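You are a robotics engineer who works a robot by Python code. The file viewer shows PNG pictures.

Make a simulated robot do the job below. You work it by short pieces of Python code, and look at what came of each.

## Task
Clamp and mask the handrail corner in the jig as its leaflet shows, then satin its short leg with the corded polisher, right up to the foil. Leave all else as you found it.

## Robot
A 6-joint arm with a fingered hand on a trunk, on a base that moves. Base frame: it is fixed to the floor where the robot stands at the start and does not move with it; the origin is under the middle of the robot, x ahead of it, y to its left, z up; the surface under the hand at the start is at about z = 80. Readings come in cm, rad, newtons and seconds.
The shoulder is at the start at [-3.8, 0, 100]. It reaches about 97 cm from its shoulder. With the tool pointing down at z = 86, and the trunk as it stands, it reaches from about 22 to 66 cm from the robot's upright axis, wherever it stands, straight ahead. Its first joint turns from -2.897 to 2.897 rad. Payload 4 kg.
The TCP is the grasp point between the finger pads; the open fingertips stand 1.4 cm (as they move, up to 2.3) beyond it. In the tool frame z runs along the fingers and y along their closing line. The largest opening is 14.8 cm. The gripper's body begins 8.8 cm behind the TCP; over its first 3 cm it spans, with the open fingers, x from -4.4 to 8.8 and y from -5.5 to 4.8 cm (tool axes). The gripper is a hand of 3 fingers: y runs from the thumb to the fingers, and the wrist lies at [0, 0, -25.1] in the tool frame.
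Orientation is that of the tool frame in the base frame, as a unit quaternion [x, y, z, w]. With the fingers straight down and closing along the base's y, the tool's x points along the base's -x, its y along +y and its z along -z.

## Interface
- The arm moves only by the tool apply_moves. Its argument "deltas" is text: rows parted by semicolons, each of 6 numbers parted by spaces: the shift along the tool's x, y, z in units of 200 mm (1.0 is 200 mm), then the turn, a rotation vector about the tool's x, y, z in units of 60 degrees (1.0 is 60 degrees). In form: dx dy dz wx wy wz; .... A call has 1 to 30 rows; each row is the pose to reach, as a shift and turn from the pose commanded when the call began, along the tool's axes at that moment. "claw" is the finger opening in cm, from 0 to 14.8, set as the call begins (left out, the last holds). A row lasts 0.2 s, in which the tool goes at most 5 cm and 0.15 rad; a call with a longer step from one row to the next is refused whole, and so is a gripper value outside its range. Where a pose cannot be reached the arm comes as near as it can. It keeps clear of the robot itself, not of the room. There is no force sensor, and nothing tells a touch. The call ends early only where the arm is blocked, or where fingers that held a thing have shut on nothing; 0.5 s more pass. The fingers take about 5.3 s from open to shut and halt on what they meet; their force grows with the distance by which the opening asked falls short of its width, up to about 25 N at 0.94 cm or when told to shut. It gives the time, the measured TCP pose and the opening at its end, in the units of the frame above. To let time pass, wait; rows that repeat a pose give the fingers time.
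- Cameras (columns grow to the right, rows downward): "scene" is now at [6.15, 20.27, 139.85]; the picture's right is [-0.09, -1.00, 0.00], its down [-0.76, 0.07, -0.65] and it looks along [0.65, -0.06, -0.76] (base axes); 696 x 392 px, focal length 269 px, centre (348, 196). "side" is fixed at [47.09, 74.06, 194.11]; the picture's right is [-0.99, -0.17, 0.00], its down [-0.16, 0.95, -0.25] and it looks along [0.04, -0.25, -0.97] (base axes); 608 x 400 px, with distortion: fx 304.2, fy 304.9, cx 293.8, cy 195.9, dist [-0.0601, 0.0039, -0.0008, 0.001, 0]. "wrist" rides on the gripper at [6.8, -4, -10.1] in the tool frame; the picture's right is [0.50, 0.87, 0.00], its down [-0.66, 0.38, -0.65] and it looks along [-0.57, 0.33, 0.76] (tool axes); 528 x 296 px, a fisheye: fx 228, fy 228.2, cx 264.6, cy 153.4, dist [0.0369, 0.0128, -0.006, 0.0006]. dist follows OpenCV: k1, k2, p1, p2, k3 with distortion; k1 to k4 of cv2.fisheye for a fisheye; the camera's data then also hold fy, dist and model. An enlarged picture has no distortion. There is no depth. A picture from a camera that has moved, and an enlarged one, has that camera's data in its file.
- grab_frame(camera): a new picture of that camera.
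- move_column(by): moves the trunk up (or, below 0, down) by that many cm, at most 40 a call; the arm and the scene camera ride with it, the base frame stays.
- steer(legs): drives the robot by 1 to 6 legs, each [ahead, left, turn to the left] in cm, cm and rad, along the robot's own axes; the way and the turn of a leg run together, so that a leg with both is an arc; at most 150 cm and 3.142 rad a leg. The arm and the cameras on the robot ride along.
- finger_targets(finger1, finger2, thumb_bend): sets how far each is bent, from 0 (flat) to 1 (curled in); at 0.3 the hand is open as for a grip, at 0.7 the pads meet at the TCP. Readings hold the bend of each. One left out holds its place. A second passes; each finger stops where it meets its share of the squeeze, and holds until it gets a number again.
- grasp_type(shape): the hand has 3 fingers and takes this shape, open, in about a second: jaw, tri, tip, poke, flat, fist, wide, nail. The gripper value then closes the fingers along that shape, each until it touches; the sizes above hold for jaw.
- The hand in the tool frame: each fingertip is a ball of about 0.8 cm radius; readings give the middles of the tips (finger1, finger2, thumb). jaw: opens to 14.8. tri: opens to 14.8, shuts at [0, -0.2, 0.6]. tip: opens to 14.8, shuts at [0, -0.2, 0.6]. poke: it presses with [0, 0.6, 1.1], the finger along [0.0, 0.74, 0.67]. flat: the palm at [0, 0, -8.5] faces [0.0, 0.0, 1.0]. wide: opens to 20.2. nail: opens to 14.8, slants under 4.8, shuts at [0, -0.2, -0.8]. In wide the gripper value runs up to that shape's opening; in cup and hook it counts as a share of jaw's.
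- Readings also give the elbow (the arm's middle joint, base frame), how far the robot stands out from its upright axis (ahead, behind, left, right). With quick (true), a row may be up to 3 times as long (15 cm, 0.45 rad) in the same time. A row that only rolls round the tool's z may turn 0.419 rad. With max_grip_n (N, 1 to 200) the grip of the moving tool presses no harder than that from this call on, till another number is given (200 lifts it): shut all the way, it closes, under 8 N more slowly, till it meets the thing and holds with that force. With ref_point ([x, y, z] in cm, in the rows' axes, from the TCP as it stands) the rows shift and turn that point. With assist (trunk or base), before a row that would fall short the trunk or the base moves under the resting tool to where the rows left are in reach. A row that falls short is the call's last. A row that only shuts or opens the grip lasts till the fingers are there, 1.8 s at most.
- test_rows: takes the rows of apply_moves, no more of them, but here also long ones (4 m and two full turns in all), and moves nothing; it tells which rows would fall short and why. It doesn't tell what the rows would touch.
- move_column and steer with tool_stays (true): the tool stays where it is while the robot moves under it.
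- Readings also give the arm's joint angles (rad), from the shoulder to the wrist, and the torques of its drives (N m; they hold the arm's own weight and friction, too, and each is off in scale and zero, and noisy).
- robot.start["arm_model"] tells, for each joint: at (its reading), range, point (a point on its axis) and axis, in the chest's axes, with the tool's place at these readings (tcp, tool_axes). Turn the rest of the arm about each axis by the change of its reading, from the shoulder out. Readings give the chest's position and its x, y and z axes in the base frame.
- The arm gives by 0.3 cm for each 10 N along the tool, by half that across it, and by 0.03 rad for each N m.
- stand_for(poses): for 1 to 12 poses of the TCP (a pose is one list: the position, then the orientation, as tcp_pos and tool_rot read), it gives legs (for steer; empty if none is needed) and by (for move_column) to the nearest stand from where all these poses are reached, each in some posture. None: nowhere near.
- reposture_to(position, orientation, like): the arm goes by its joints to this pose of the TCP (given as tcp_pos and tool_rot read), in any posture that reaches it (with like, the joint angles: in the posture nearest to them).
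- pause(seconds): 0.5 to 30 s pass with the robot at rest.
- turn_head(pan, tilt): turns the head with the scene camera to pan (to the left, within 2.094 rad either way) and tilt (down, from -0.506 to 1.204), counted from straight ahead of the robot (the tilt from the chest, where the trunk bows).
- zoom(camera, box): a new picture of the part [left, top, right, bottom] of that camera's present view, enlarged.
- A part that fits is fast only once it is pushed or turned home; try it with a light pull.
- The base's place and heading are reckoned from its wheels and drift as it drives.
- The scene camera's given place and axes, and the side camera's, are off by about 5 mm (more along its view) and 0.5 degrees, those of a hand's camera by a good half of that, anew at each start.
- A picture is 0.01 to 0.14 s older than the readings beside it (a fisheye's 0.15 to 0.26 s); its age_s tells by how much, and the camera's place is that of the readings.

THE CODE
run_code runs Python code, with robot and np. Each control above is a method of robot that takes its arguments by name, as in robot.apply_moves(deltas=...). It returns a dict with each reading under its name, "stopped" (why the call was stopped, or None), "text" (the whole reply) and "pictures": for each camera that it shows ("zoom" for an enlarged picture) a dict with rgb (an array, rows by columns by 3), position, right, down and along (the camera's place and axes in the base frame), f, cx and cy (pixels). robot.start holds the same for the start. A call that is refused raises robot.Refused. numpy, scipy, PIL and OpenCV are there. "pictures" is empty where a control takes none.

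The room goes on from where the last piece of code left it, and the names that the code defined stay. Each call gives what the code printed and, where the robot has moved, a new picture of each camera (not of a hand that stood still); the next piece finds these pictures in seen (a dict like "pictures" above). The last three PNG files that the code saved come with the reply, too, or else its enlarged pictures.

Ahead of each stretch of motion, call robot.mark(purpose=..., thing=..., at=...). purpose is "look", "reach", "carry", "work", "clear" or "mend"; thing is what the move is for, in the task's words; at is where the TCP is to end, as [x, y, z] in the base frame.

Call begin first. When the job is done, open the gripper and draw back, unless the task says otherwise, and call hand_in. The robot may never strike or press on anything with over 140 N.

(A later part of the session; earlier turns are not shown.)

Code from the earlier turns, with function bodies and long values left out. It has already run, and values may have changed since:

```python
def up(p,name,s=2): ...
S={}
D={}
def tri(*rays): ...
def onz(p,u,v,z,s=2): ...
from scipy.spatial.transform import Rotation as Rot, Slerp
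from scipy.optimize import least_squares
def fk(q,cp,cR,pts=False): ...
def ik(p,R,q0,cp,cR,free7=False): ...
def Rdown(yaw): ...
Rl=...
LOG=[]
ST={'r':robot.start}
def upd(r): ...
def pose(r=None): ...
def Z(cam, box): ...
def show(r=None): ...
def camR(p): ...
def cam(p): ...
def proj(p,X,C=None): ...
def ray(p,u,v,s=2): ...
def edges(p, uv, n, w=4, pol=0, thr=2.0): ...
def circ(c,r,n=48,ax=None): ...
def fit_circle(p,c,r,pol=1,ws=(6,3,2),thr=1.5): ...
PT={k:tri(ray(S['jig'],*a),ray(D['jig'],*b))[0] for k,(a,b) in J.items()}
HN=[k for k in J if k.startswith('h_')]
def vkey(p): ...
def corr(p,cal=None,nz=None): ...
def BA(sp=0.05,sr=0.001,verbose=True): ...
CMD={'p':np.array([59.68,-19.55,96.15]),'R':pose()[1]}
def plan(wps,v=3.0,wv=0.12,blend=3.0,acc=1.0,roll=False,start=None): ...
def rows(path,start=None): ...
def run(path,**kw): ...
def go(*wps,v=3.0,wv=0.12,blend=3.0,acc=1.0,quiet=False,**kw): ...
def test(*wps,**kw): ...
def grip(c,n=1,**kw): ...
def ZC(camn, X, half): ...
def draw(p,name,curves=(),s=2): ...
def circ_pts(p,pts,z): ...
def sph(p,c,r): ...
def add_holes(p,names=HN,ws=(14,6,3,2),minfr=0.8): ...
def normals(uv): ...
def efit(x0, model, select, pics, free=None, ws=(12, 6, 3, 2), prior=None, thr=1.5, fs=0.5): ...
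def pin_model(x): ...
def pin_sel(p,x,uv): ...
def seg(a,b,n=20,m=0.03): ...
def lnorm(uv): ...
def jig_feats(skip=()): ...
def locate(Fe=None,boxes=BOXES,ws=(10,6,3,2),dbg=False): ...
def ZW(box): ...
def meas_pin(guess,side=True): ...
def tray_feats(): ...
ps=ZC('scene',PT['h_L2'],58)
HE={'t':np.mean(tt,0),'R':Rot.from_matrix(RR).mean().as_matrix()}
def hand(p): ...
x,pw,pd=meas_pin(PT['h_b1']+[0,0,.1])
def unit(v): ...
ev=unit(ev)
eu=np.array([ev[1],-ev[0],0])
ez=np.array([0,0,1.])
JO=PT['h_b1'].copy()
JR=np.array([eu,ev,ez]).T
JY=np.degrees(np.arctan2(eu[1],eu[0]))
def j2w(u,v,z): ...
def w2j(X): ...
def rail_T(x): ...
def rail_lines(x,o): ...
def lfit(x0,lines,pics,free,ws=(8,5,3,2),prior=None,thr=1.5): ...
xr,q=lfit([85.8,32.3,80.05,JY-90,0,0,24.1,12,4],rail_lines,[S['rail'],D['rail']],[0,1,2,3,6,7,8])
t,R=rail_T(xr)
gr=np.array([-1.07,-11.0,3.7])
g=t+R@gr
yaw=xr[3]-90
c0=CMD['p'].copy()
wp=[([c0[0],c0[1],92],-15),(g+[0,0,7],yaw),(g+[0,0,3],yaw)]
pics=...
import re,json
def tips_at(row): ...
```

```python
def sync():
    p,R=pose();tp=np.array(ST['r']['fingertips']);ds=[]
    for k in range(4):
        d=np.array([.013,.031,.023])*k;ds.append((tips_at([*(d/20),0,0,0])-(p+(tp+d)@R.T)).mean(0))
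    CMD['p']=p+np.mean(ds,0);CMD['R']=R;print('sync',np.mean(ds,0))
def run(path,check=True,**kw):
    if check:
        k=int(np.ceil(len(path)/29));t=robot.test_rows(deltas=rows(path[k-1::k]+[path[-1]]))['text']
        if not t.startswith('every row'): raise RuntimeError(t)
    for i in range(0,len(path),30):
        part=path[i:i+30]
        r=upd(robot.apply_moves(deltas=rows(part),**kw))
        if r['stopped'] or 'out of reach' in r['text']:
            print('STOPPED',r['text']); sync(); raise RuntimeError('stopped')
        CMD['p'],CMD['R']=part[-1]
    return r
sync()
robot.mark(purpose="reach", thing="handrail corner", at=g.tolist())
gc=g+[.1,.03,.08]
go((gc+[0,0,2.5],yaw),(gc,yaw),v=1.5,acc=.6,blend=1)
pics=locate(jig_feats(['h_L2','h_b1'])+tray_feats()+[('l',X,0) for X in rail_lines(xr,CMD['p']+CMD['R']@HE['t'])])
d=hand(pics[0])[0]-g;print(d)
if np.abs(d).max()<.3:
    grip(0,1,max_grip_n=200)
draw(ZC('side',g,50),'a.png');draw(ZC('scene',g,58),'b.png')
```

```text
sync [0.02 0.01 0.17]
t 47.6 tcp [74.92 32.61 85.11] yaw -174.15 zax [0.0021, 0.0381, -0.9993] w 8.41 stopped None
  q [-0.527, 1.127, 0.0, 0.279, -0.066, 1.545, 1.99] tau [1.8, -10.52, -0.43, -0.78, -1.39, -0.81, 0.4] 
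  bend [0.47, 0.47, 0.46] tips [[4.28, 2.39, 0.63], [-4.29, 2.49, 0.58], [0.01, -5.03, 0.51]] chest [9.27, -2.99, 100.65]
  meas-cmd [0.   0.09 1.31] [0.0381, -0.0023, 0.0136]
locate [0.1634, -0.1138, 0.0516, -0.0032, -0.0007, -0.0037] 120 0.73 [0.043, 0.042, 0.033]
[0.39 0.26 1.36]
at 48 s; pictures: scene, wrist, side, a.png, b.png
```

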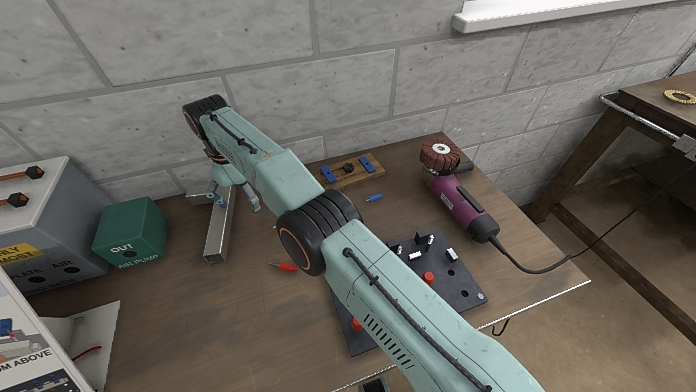

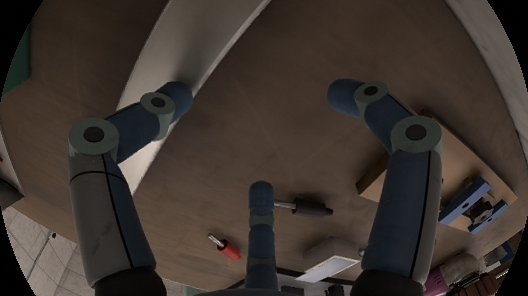

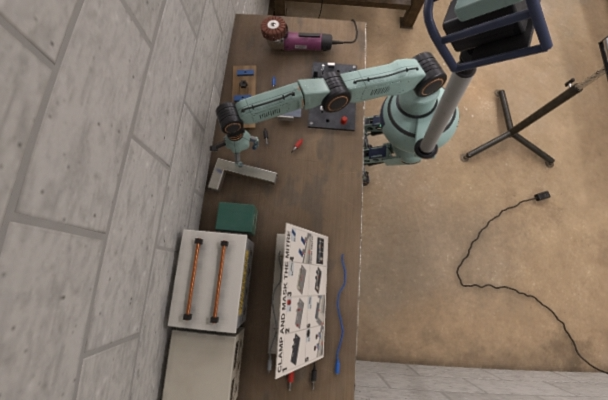

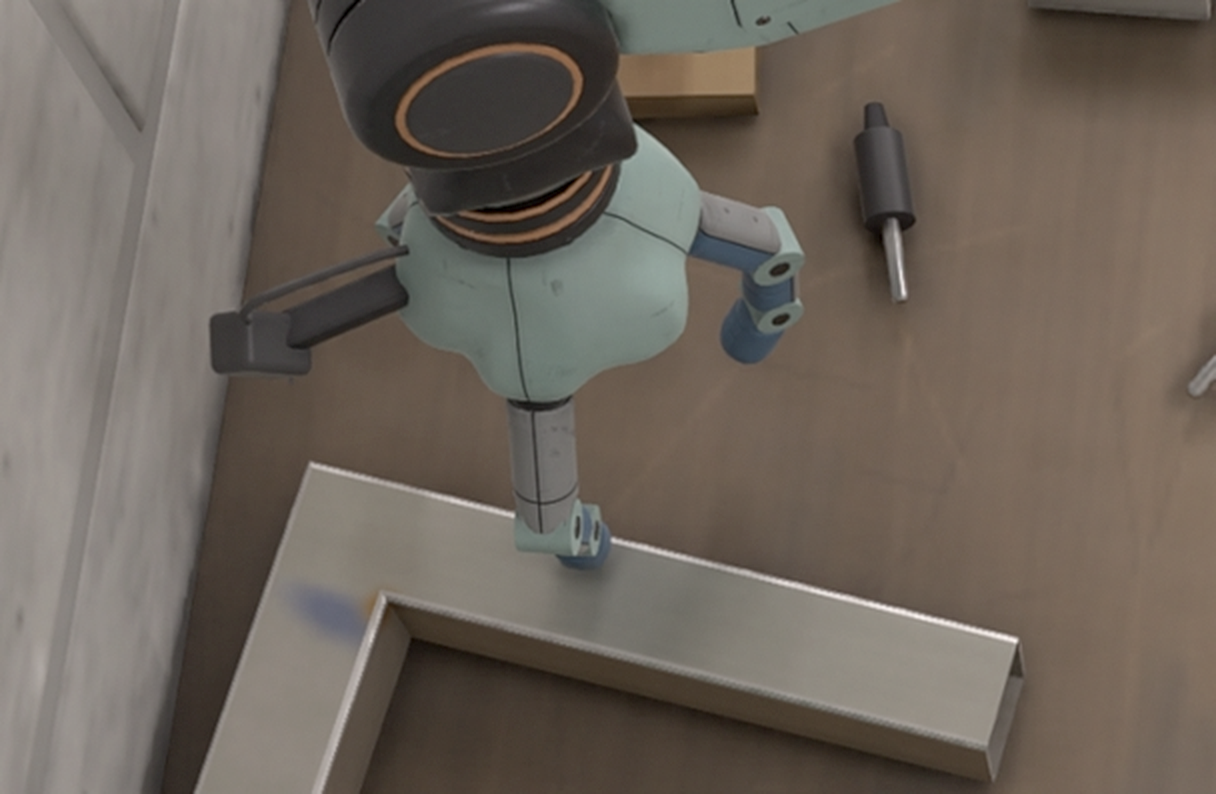

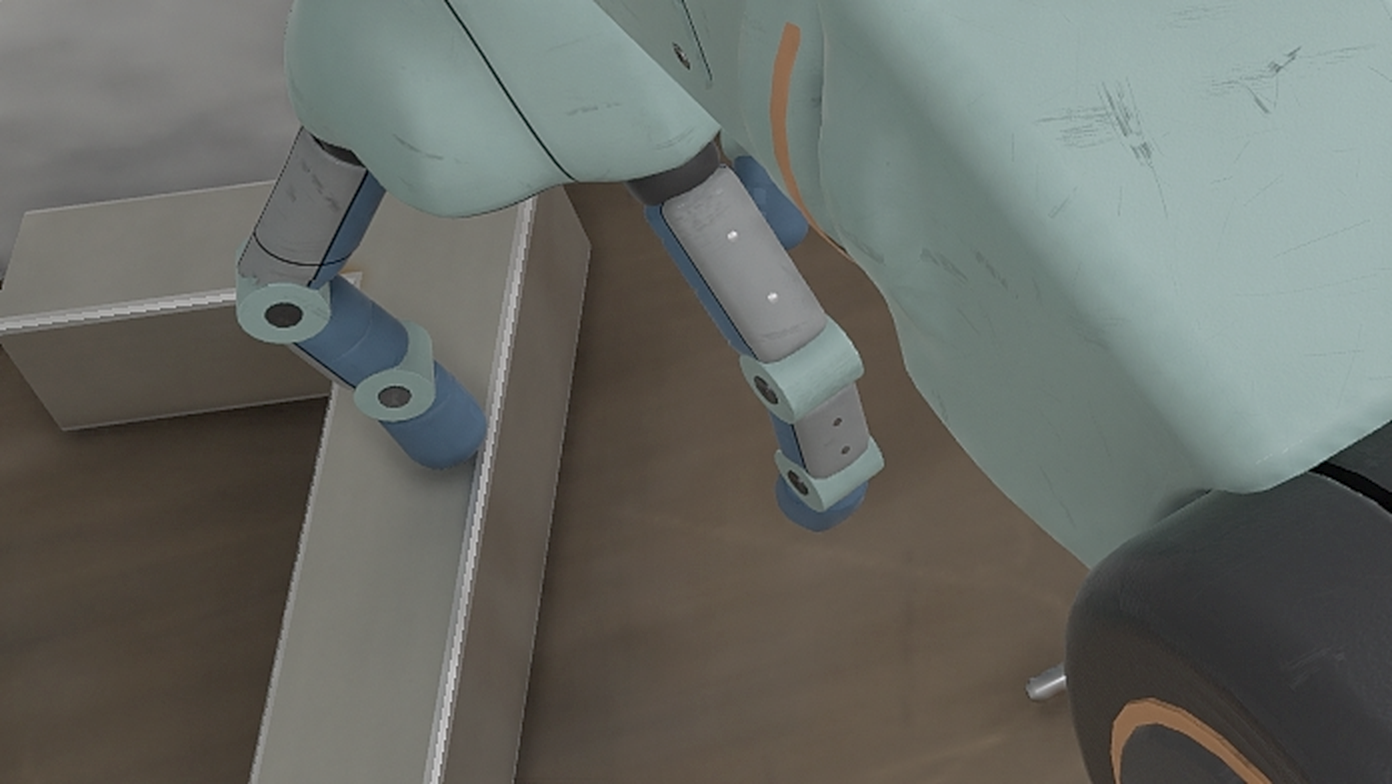

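```python
robot.mark(purpose="mend", thing="handrail corner", at=(gc+[0,0,3]).tolist())
go((gc+[0,0,3],yaw),v=1.5,acc=.6)
ps=ZC('scene',[74,39,82],62);pd=ZC('side',[74,40,82],55)
draw(ps,'a.png');draw(pd,'b.png')
```

```text
Traceback (most recent call last):
  File "code37", line 2, in <module>
    go((gc+[0,0,3],yaw),v=1.5,acc=.6)
    ~~^^^^^^^^^^^^^^^^^^^^^^^^^^^^^^^
  File "code18", line 42, in go
    r=run(plan(wps,v,wv,blend,acc),**kw)
  File "code36", line 9, in run
    if not t.startswith('every row'): raise RuntimeError(t)
                                      ^^^^^^^^^^^^^^^^^^^^^
RuntimeError: would fall short: row 4, 5, 6 (row 4: the arm is stretched; short by 0.8 cm and 0.0 rad; the last pose is in reach with the trunk moved by 5.0 cm; with assist the robot looks for a place from which the rows are in reach)
fingertips at the last pose, as now bent (base frame): [[79.4, 30.5, 86.2], [70.9, 29.6, 86.2], [74.5, 37.5, 86.3]]
at 48 s; pictures: scene, wrist, side
```

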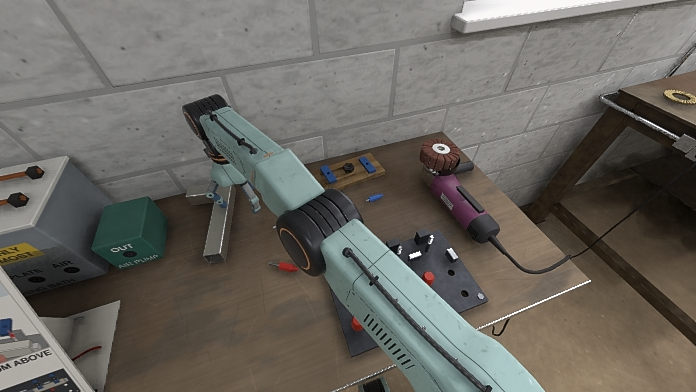

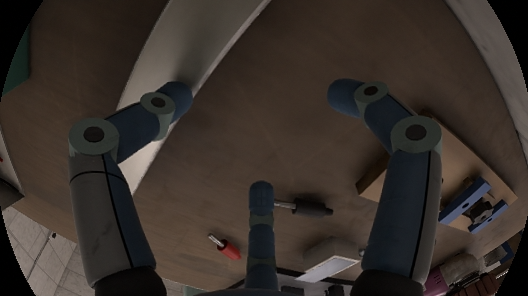

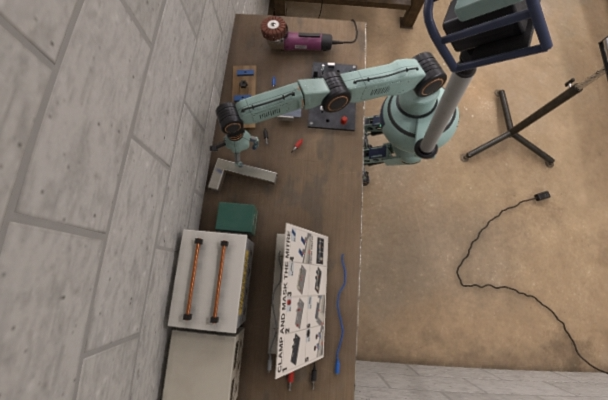

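```python
c=gc+[-1.0,-.5,3.2]
robot.mark(purpose="mend", thing="handrail corner", at=c.tolist())
go((gc+[-.1,-.05,1.3],yaw),(c,yaw),v=1.2,acc=.6,blend=.6)
ps=ZC('scene',[74,39,82],62);pd=ZC('side',[74,40,82],55)
draw(ps,'a.png');draw(pd,'b.png')
```

```text
t 49.1 tcp [74.   32.11 86.91] yaw -174.50 zax [-0.0001, 0.002, -1.0] w 8.44 stopped None
  q [-0.541, 0.995, 0.0, 0.494, -0.103, 1.484, 2.019] tau [-3.04, -26.87, -0.57, -7.77, 0.03, 0.04, 0.11] 
  bend [0.47, 0.47, 0.47] tips [[4.28, 2.39, 0.63], [-4.29, 2.49, 0.58], [0.03, -4.96, 0.65]] chest [9.5, -2.99, 100.74]
  meas-cmd [ 0.08  0.09 -0.09] [0.002, 0.0001, 0.0076]
at 49 s; pictures: scene, wrist, side, a.png, b.png
```

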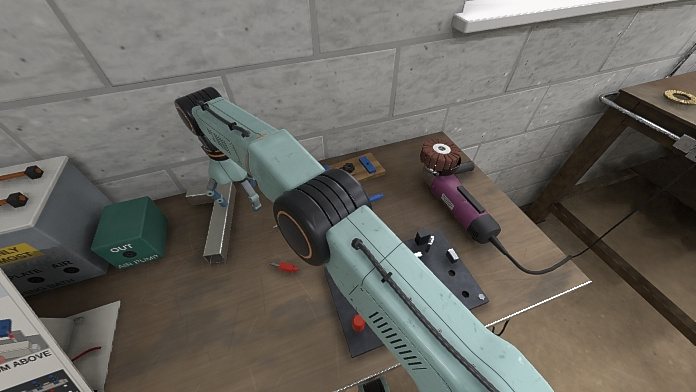

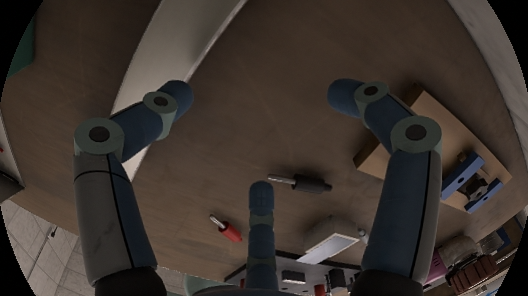

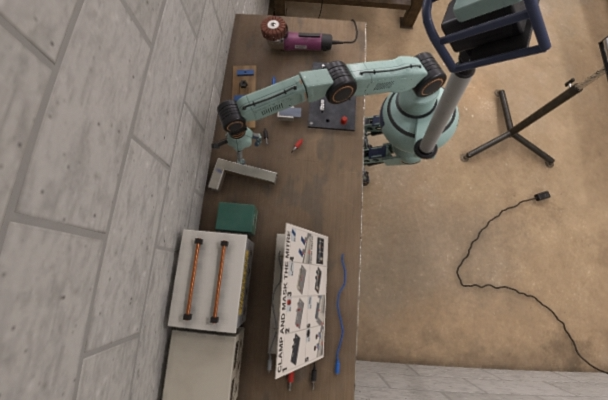

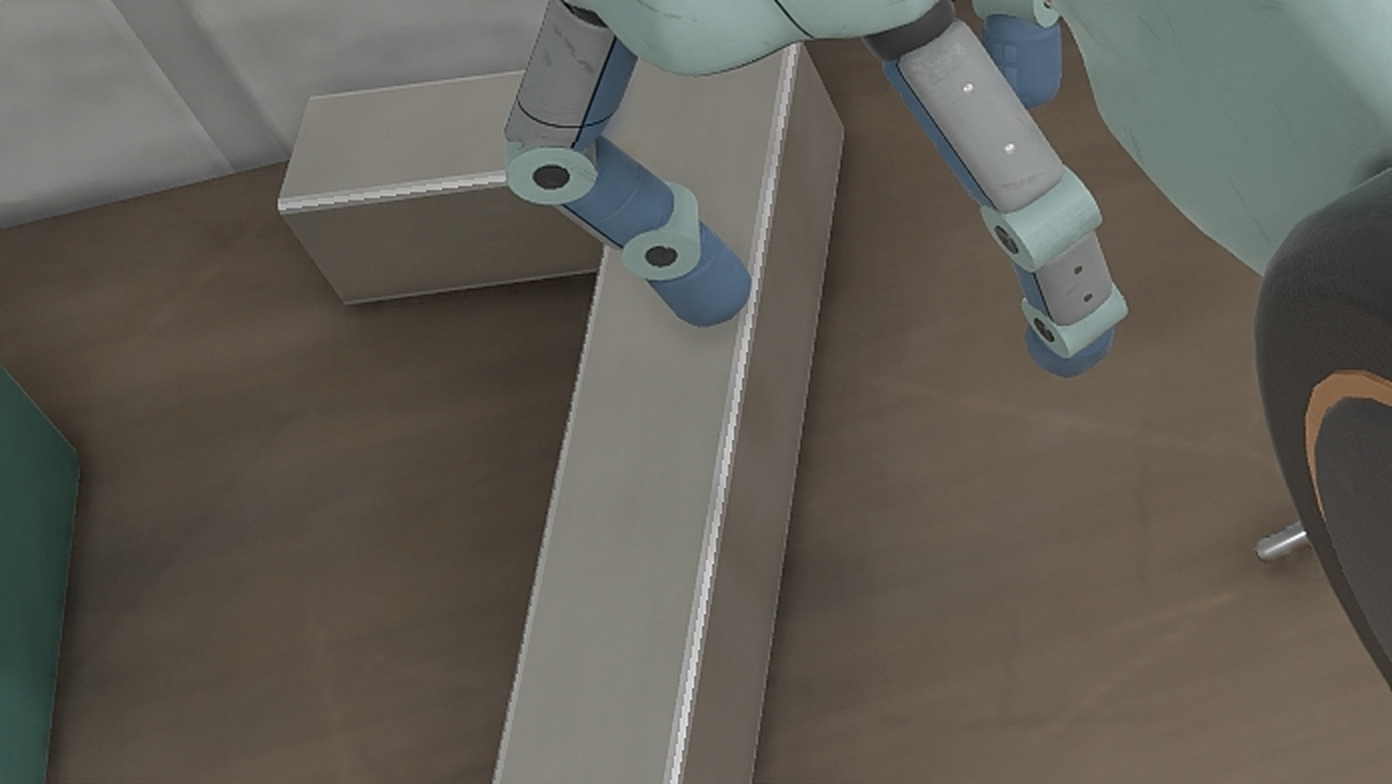

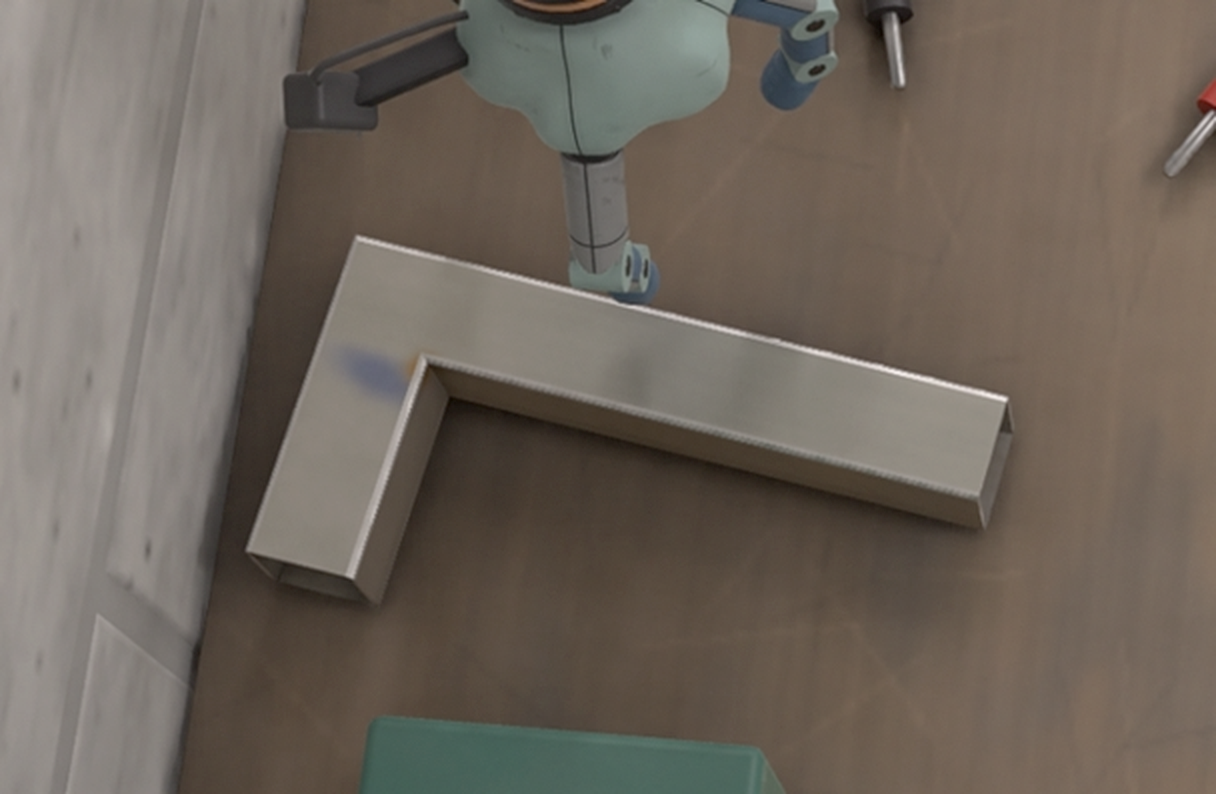

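```python
a=onz(pd,356,236,84);b=onz(pd,1008,397,84);y0=np.degrees(np.arctan2(*(a-b)[1::-1]))-90
xr,q=lfit([a[0],a[1],80.02,y0,0,0,24.2,12.2,4],rail_lines,[pd],[0,1,3]);print(xr,q)
t,R=rail_T(xr);g=t+R@gr;yaw=xr[3]-90;print(g,yaw)
S['ref1']=Z('scene',[270,130,500,360]);S['ref1']['C']=corr(S['ref1'])
robot.mark(purpose="mend", thing="handrail corner", at=(g+[0,0,3.2]).tolist())
r=upd(robot.steer(legs=[[1.6,5.5,0]]));print(r['text'])
```

```text
[ 84.09  36.26  80.02 -94.49   0.     0.    24.2   12.2    4.  ] (240, 1.0)
[73.21 38.19 83.72] -184.4937555912936
time_s: 50.5
tcp_pos: [75.34, 37.42, 87.0]
tool_rot: [0.999, 0.048, 0.0, 0.0]
gripper_width: 8.44
shape: jaw
bend: [0.47, 0.47, 0.47]
fingertips: [[4.28, 2.39, 0.63], [-4.29, 2.49, 0.58], [0.03, -4.96, 0.65]]
joint angles: [-0.541, 0.997, 0.0, 0.492, -0.103, 1.484, 2.019]
joint torques: [-2.85, -26.99, -0.5, -7.52, 0.05, 0.03, 0.11]
elbow: [45.62, 19.75, 111.42]
trunk travel left (down, up): [-15.0, 16.7]
robot x, y, heading: [17.91, 1.97, -0.002]
stands out: [66.8, 31.6, 42.9, 26.0]
chest position: [10.96, 2.5, 100.64]
chest axes: [[0.9806, 0.0007, -0.1961], [-0.0008, 1.0, -0.0004], [0.1961, 0.0005, 0.9806]]
head pan, tilt: [-0.248, 0.86]
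at 51 s; pictures: scene, wrist, side, 192_zoom.png
```

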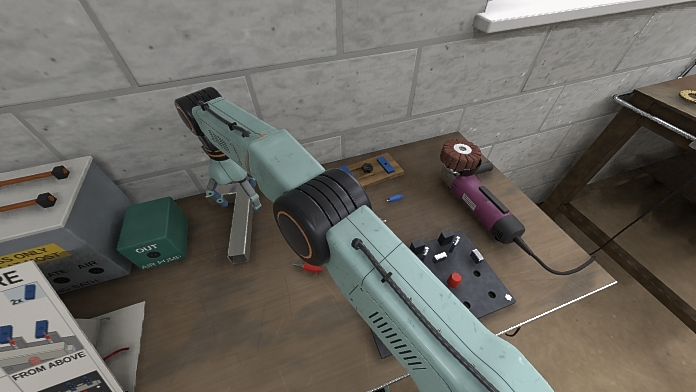

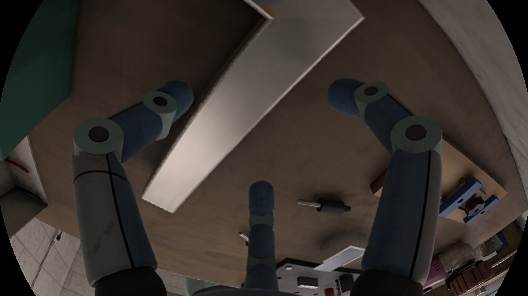

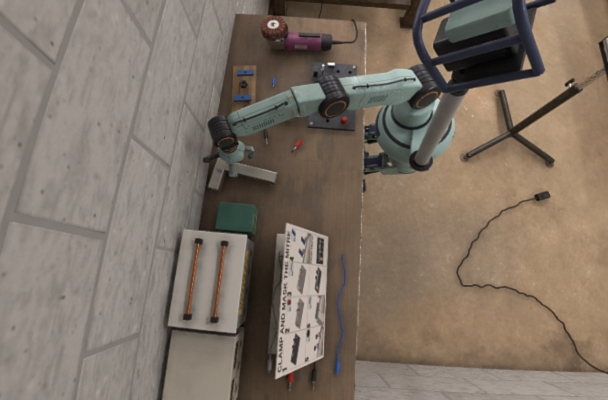

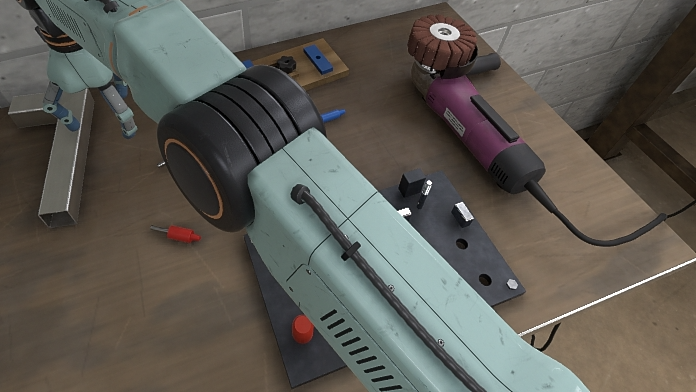

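```python
def sync():
    tp=np.array(ST['r']['fingertips']);cols=[];cs=[]
    for k in range(3):
        e=np.zeros(6);e[k]=7.013;a=tips_at(e).mean(0);b=tips_at(-e).mean(0);cols.append(a-b);cs.append((a+b)/2)
    U,_,V=np.linalg.svd(np.array(cols).T);R=U@V
    CMD['R']=R;CMD['p']=np.mean(cs,0)-R@tp.mean(0);print('sync',CMD['p']-pose()[0],np.round(Rot.from_matrix(R@pose()[1].T).as_rotvec(),4).tolist())
sync()
def rf(): return jig_feats(['h_L2','h_b1'])+tray_feats()+[('l',X,0) for X in rail_lines(xr,CMD['p']+CMD['R']@HE['t'])]
pics=locate(rf(),ws=(16,10,6,3,2));t,R=hand(pics[0]);off=CMD['p']-t;print(off,Rot.from_matrix(CMD['R']@R.T).as_rotvec()*57.3)
gc=g+off*.7
robot.mark(purpose="reach", thing="handrail corner", at=g.tolist())
go((gc+[0,0,2.6],yaw),(gc,yaw),v=1.2,acc=.6,blend=1)
pics=locate(rf());d=hand(pics[0])[0]-g;print(d)
draw(pics[1],'a.png',rail_lines(xr,cam(pics[1])[0]),s=1)
```

```text
sync [ 0.12 -0.01 -0.04] [-0.0006, -0.0004, -0.002]
locate [-0.116, -0.1966, -0.0817, -0.0006, -0.001, -0.0009] 513 0.94 [0.017, 0.014, 0.015]
[ 0.17  0.07 -0.  ] [ 0.06  0.02 -0.06]
t 52.2 tcp [73.33 38.26 83.78] yaw -184.13 zax [-0.0001, -0.002, -1.0] w 8.44 stopped None
  q [-0.564, 0.92, 0.0, 0.747, -0.11, 1.311, 2.229] tau [-2.8, -27.05, -0.26, -7.01, 0.06, -0.13, 0.08] 
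  bend [0.47, 0.47, 0.47] tips [[4.28, 2.39, 0.63], [-4.29, 2.49, 0.58], [0.03, -4.96, 0.65]] chest [10.96, 2.5, 100.64]
  meas-cmd [0.   0.02 0.06] [-0.002, 0.0001, 0.0064]
locate [0.016, -0.0716, 0.1376, -0.0022, 0.0025, -0.0008] 385 0.98 [0.019, 0.016, 0.018]
[-0.04  0.1   0.08]
at 52 s; pictures: scene, wrist, side, a.png
```

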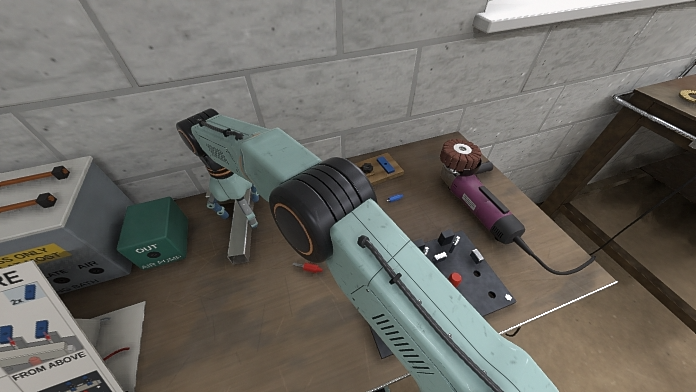

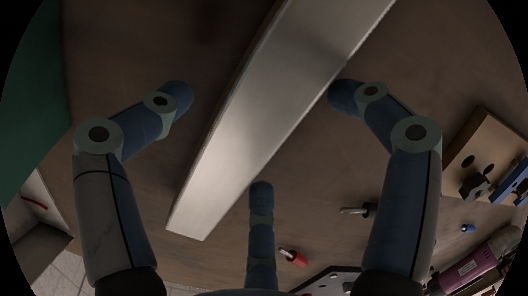

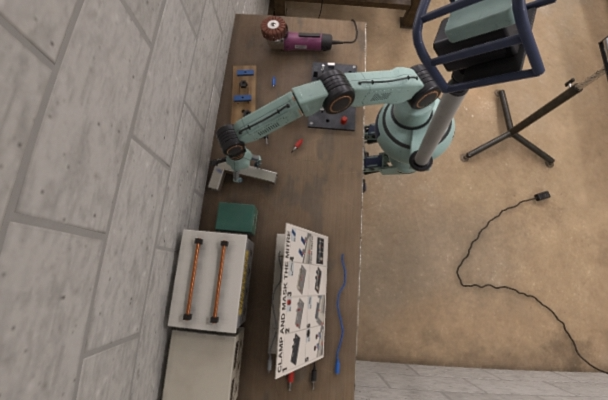

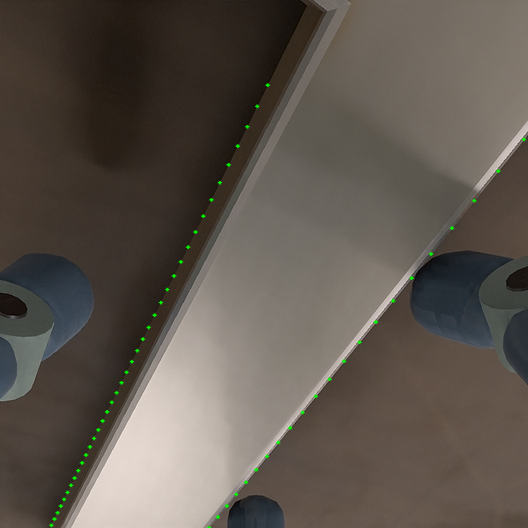

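```python
r=grip(0,1,max_grip_n=200)
def meas_rail(x0,extra=True,ws=(20,12,6,3,2),Fe=None):
    pics=locate(Fe or jig_feats(['h_L2','h_b1'])+tray_feats())
    t,R=rail_T(x0);c=t+R@[-4,-11,3]
    pd=ZC('side',c,58);ps=pics+[pd]
    x,q=lfit(x0,rail_lines,ps,range(6),ws=ws);print('rail',np.round(x[:6],3).tolist(),q);return x,pics,pd
x,pics,pd=meas_rail(xr)
draw(pd,'a.png',rail_lines(x,cam(pd)[0]));draw(ZC('scene',g,58),'b.png')
```

```text
t 57.7 tcp [73.37 38.22 83.6 ] yaw -184.47 zax [0.0, -0.0, -1.0] w 4.09 stopped None
  q [-0.562, 0.922, 0.0, 0.744, -0.108, 1.311, 2.229] tau [-2.43, -28.74, -0.45, -8.28, -0.11, -0.23, 0.32] 
  bend [0.73, 0.68, 0.53] tips [[-0.29, 0.96, 0.32], [-1.35, 0.99, -0.02], [0.0, -3.96, 0.59]] chest [10.96, 2.51, 100.64]
locate [-0.098, -0.068, -0.1143, -0.0014, 0.0014, 0.001] 130 0.87 [0.069, 0.083, 0.076]
rail [83.546, 36.01, 80.594, -97.603, 0.014, -0.068] (324, 0.5)
at 58 s; pictures: scene, wrist, side, a.png, b.png
```

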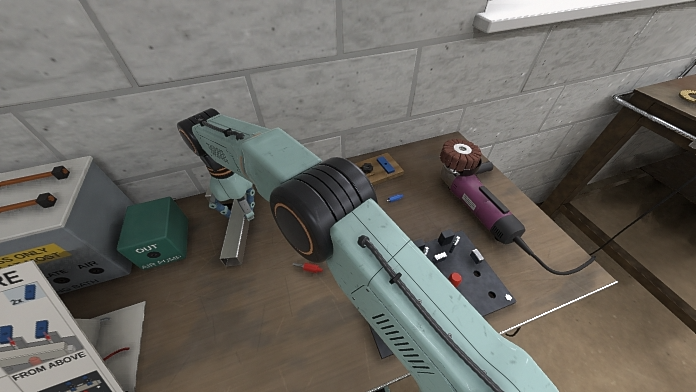

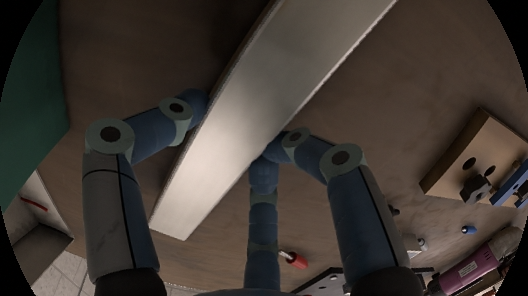

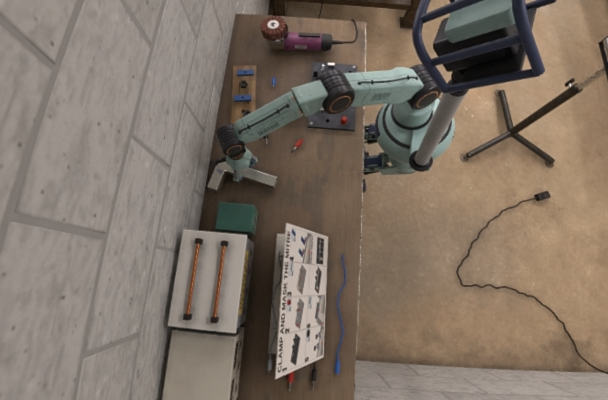

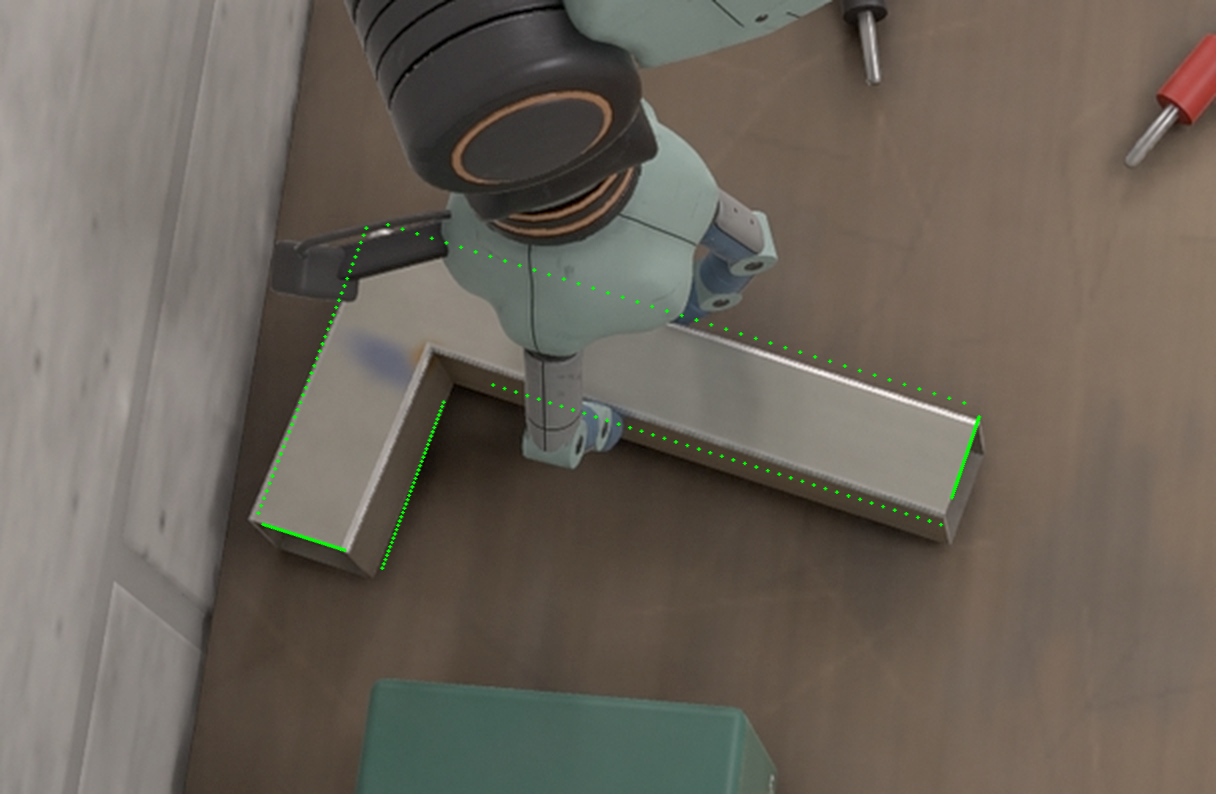

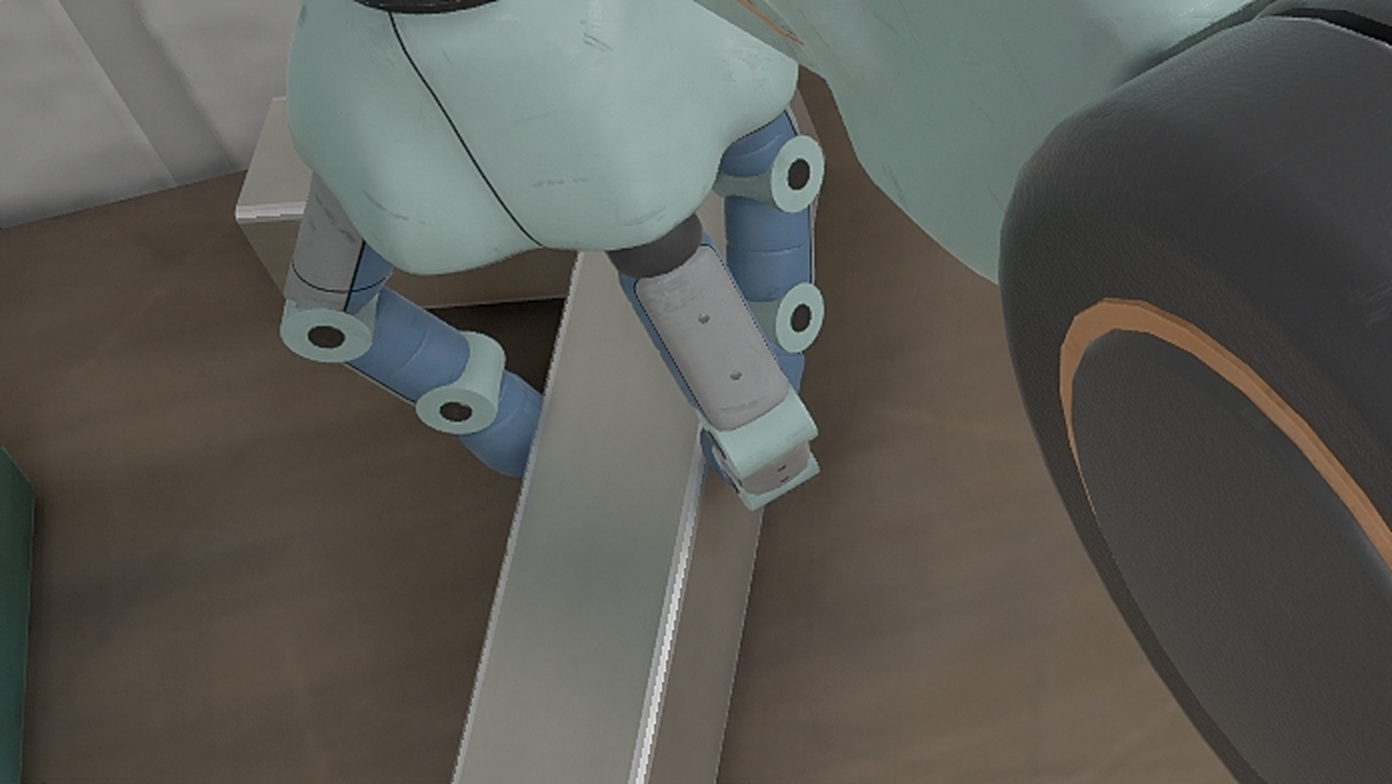

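```python
robot.mark(purpose="mend", thing="handrail corner", at=g.tolist())
grip(7.6)
pd=ZC('side',[74,40,82],55)
def best_rail(cands,pics,free):
    o=[lfit(c,rail_lines,pics,free,ws=(10,6,3,2)) for c in cands];return max(o,key=lambda a:a[1][0]*a[1][1])
xr,q=best_rail([[83.7,36.0,80.02,y,0,0,24.2,12.2,4] for y in(-96,-98,-100)],[pd],[0,1,3]);print(xr,q)
draw(pd,'a.png',rail_lines(xr,cam(pd)[0]),s=1)
gr=np.array([-1.15,-11.7,3.55]);t,R=rail_T(xr);g=t+R@gr;yaw=xr[3]-90
pics=locate(rf());th,Rh=hand(pics[0]);print(g-th,yaw)
assert q[1]>.75 and np.abs(g-th).max()<2
go((CMD['p']+g-th,yaw),v=1,acc=.5,quiet=True)
r=grip(4.0,2)
x,pics,pd=meas_rail(xr,ws=(10,6,3,2))
draw(ZC('scene',g,58),'b.png')
```

```text
t 59.3 tcp [73.27 38.14 83.75] yaw -184.59 zax [-0.0001, -0.002, -1.0] w 7.66 stopped None
  q [-0.562, 0.92, 0.0, 0.744, -0.108, 1.312, 2.232] tau [-2.86, -26.78, -0.45, -7.42, 0.08, -0.02, 0.1] 
  bend [0.5, 0.49, 0.49] tips [[4.02, 2.3, 0.58], [-4.02, 2.29, 0.65], [-0.01, -4.73, 0.62]] chest [10.96, 2.5, 100.64]
[ 83.49  36.28  80.02 -98.53   0.     0.    24.2   12.2    4.  ] (216, 0.95)
locate [0.0145, 0.2633, -0.0174, -0.0042, 0.0023, 0.0013] 275 0.97 [0.023, 0.018, 0.025]
[-1.37  0.68 -0.15] -188.53066848375335
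t 61.9 tcp [71.85 38.75 83.66] yaw -188.60 zax [0.0, -0.0, -1.0] w 4.57 stopped None
  q [-0.581, 0.88, 0.0, 0.833, -0.113, 1.265, 2.328] tau [-4.08, -26.56, -0.34, -7.98, 0.18, -0.35, 0.12] 
  bend [0.66, 0.66, 0.55] tips [[1.32, 1.5, 0.05], [-1.33, 1.53, 0.24], [-0.03, -3.57, 0.62]] chest [10.95, 2.48, 100.64]
locate [-0.156, -0.036, -0.0996, 0.0001, 0.0033, 0.001] 117 0.96 [0.072, 0.074, 0.072]
rail [83.483, 36.272, 79.933, -98.251, -0.004, 0.001] (445, 0.8)
at 62 s; pictures: scene, wrist, side, a.png, b.png
```

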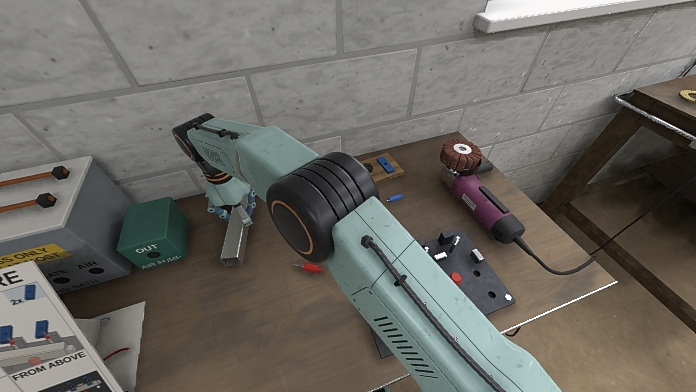

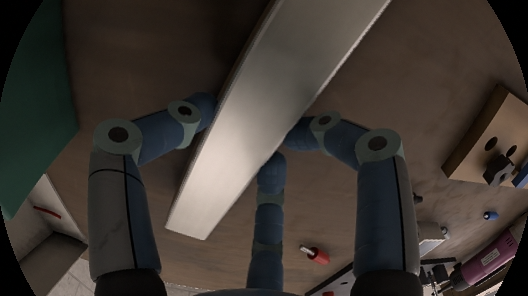

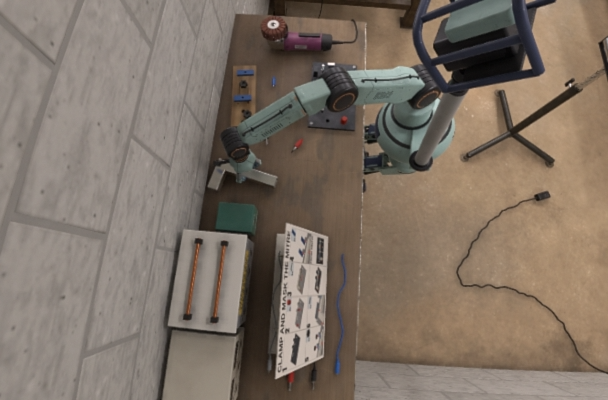

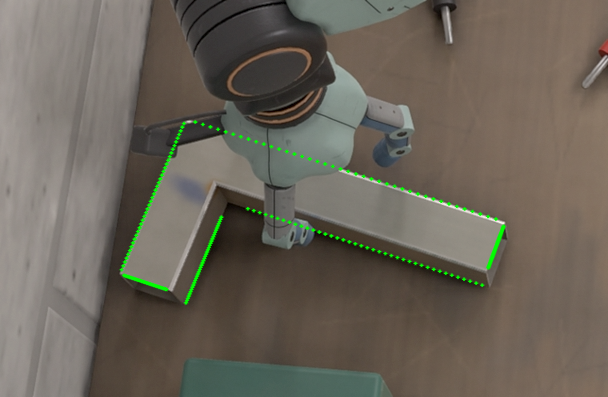

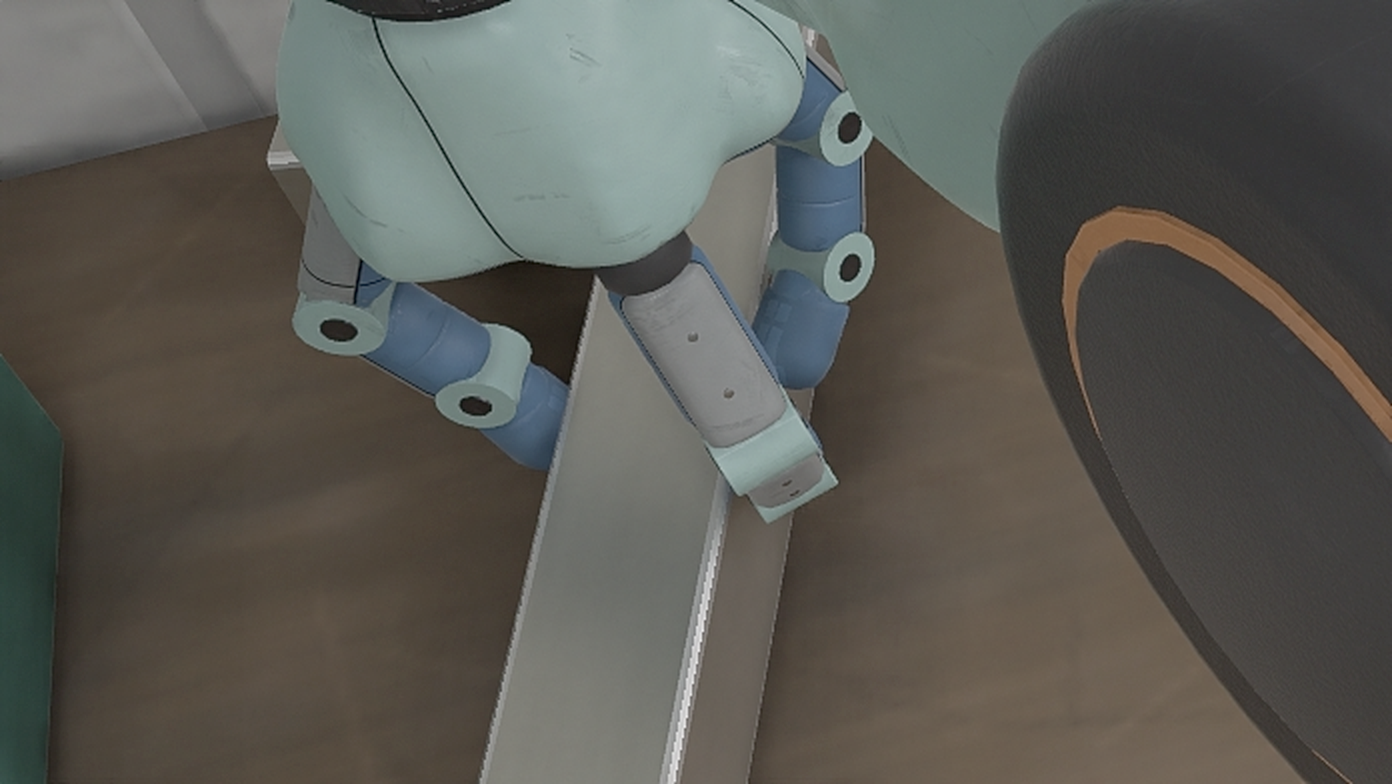

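```python
def ft(**kw):
    r=upd(robot.finger_targets(**kw));show();return r
xr=x.copy();xr[2]=80.02;xr[4:6]=0
gr=np.array([-1.35,-11.0,3.6]);t,R=rail_T(xr);g=t+R@gr;th,Rh=hand(pics[0]);print(g-th)
robot.mark(purpose="mend", thing="handrail corner", at=g.tolist())
ft(finger1=.51,finger2=.51,thumb_bend=.52)
go((CMD['p']+g-th,yaw),v=1,acc=.5,quiet=True)
r=ft(thumb_bend=.72)
draw(ZC('scene',g,58),'b.png');draw(ZC('side',g,58),'a.png')
```

```text
[1.03 0.27 0.17]
t 63.2 tcp [71.85 38.81 83.65] yaw -188.60 zax [0.0, -0.0, -1.0] w 5.82 stopped None
  q [-0.583, 0.881, 0.0, 0.831, -0.113, 1.267, 2.33] tau [-3.2, -26.52, -0.47, -7.24, 0.08, -0.05, 0.11] 
  bend [0.51, 0.51, 0.52] tips [[3.73, 2.23, 0.56], [-3.81, 2.24, 0.59], [0.08, -4.19, 0.65]] chest [10.96, 2.5, 100.64]
t 66.0 tcp [72.94 39.15 83.82] yaw -188.60 zax [0.0003, 0.004, -1.0] w 4.81 stopped None
  q [-0.576, 0.929, 0.0, 0.728, -0.108, 1.318, 2.316] tau [-1.82, -24.65, -0.38, -6.27, -0.14, -0.07, 0.08] 
  bend [0.5, 0.5, 0.66] tips [[3.78, 2.46, 0.58], [-3.8, 2.53, 0.57], [0.0, -2.59, 1.19]] chest [10.93, 2.49, 100.64]
at 66 s; pictures: scene, wrist, side, b.png, a.png
```

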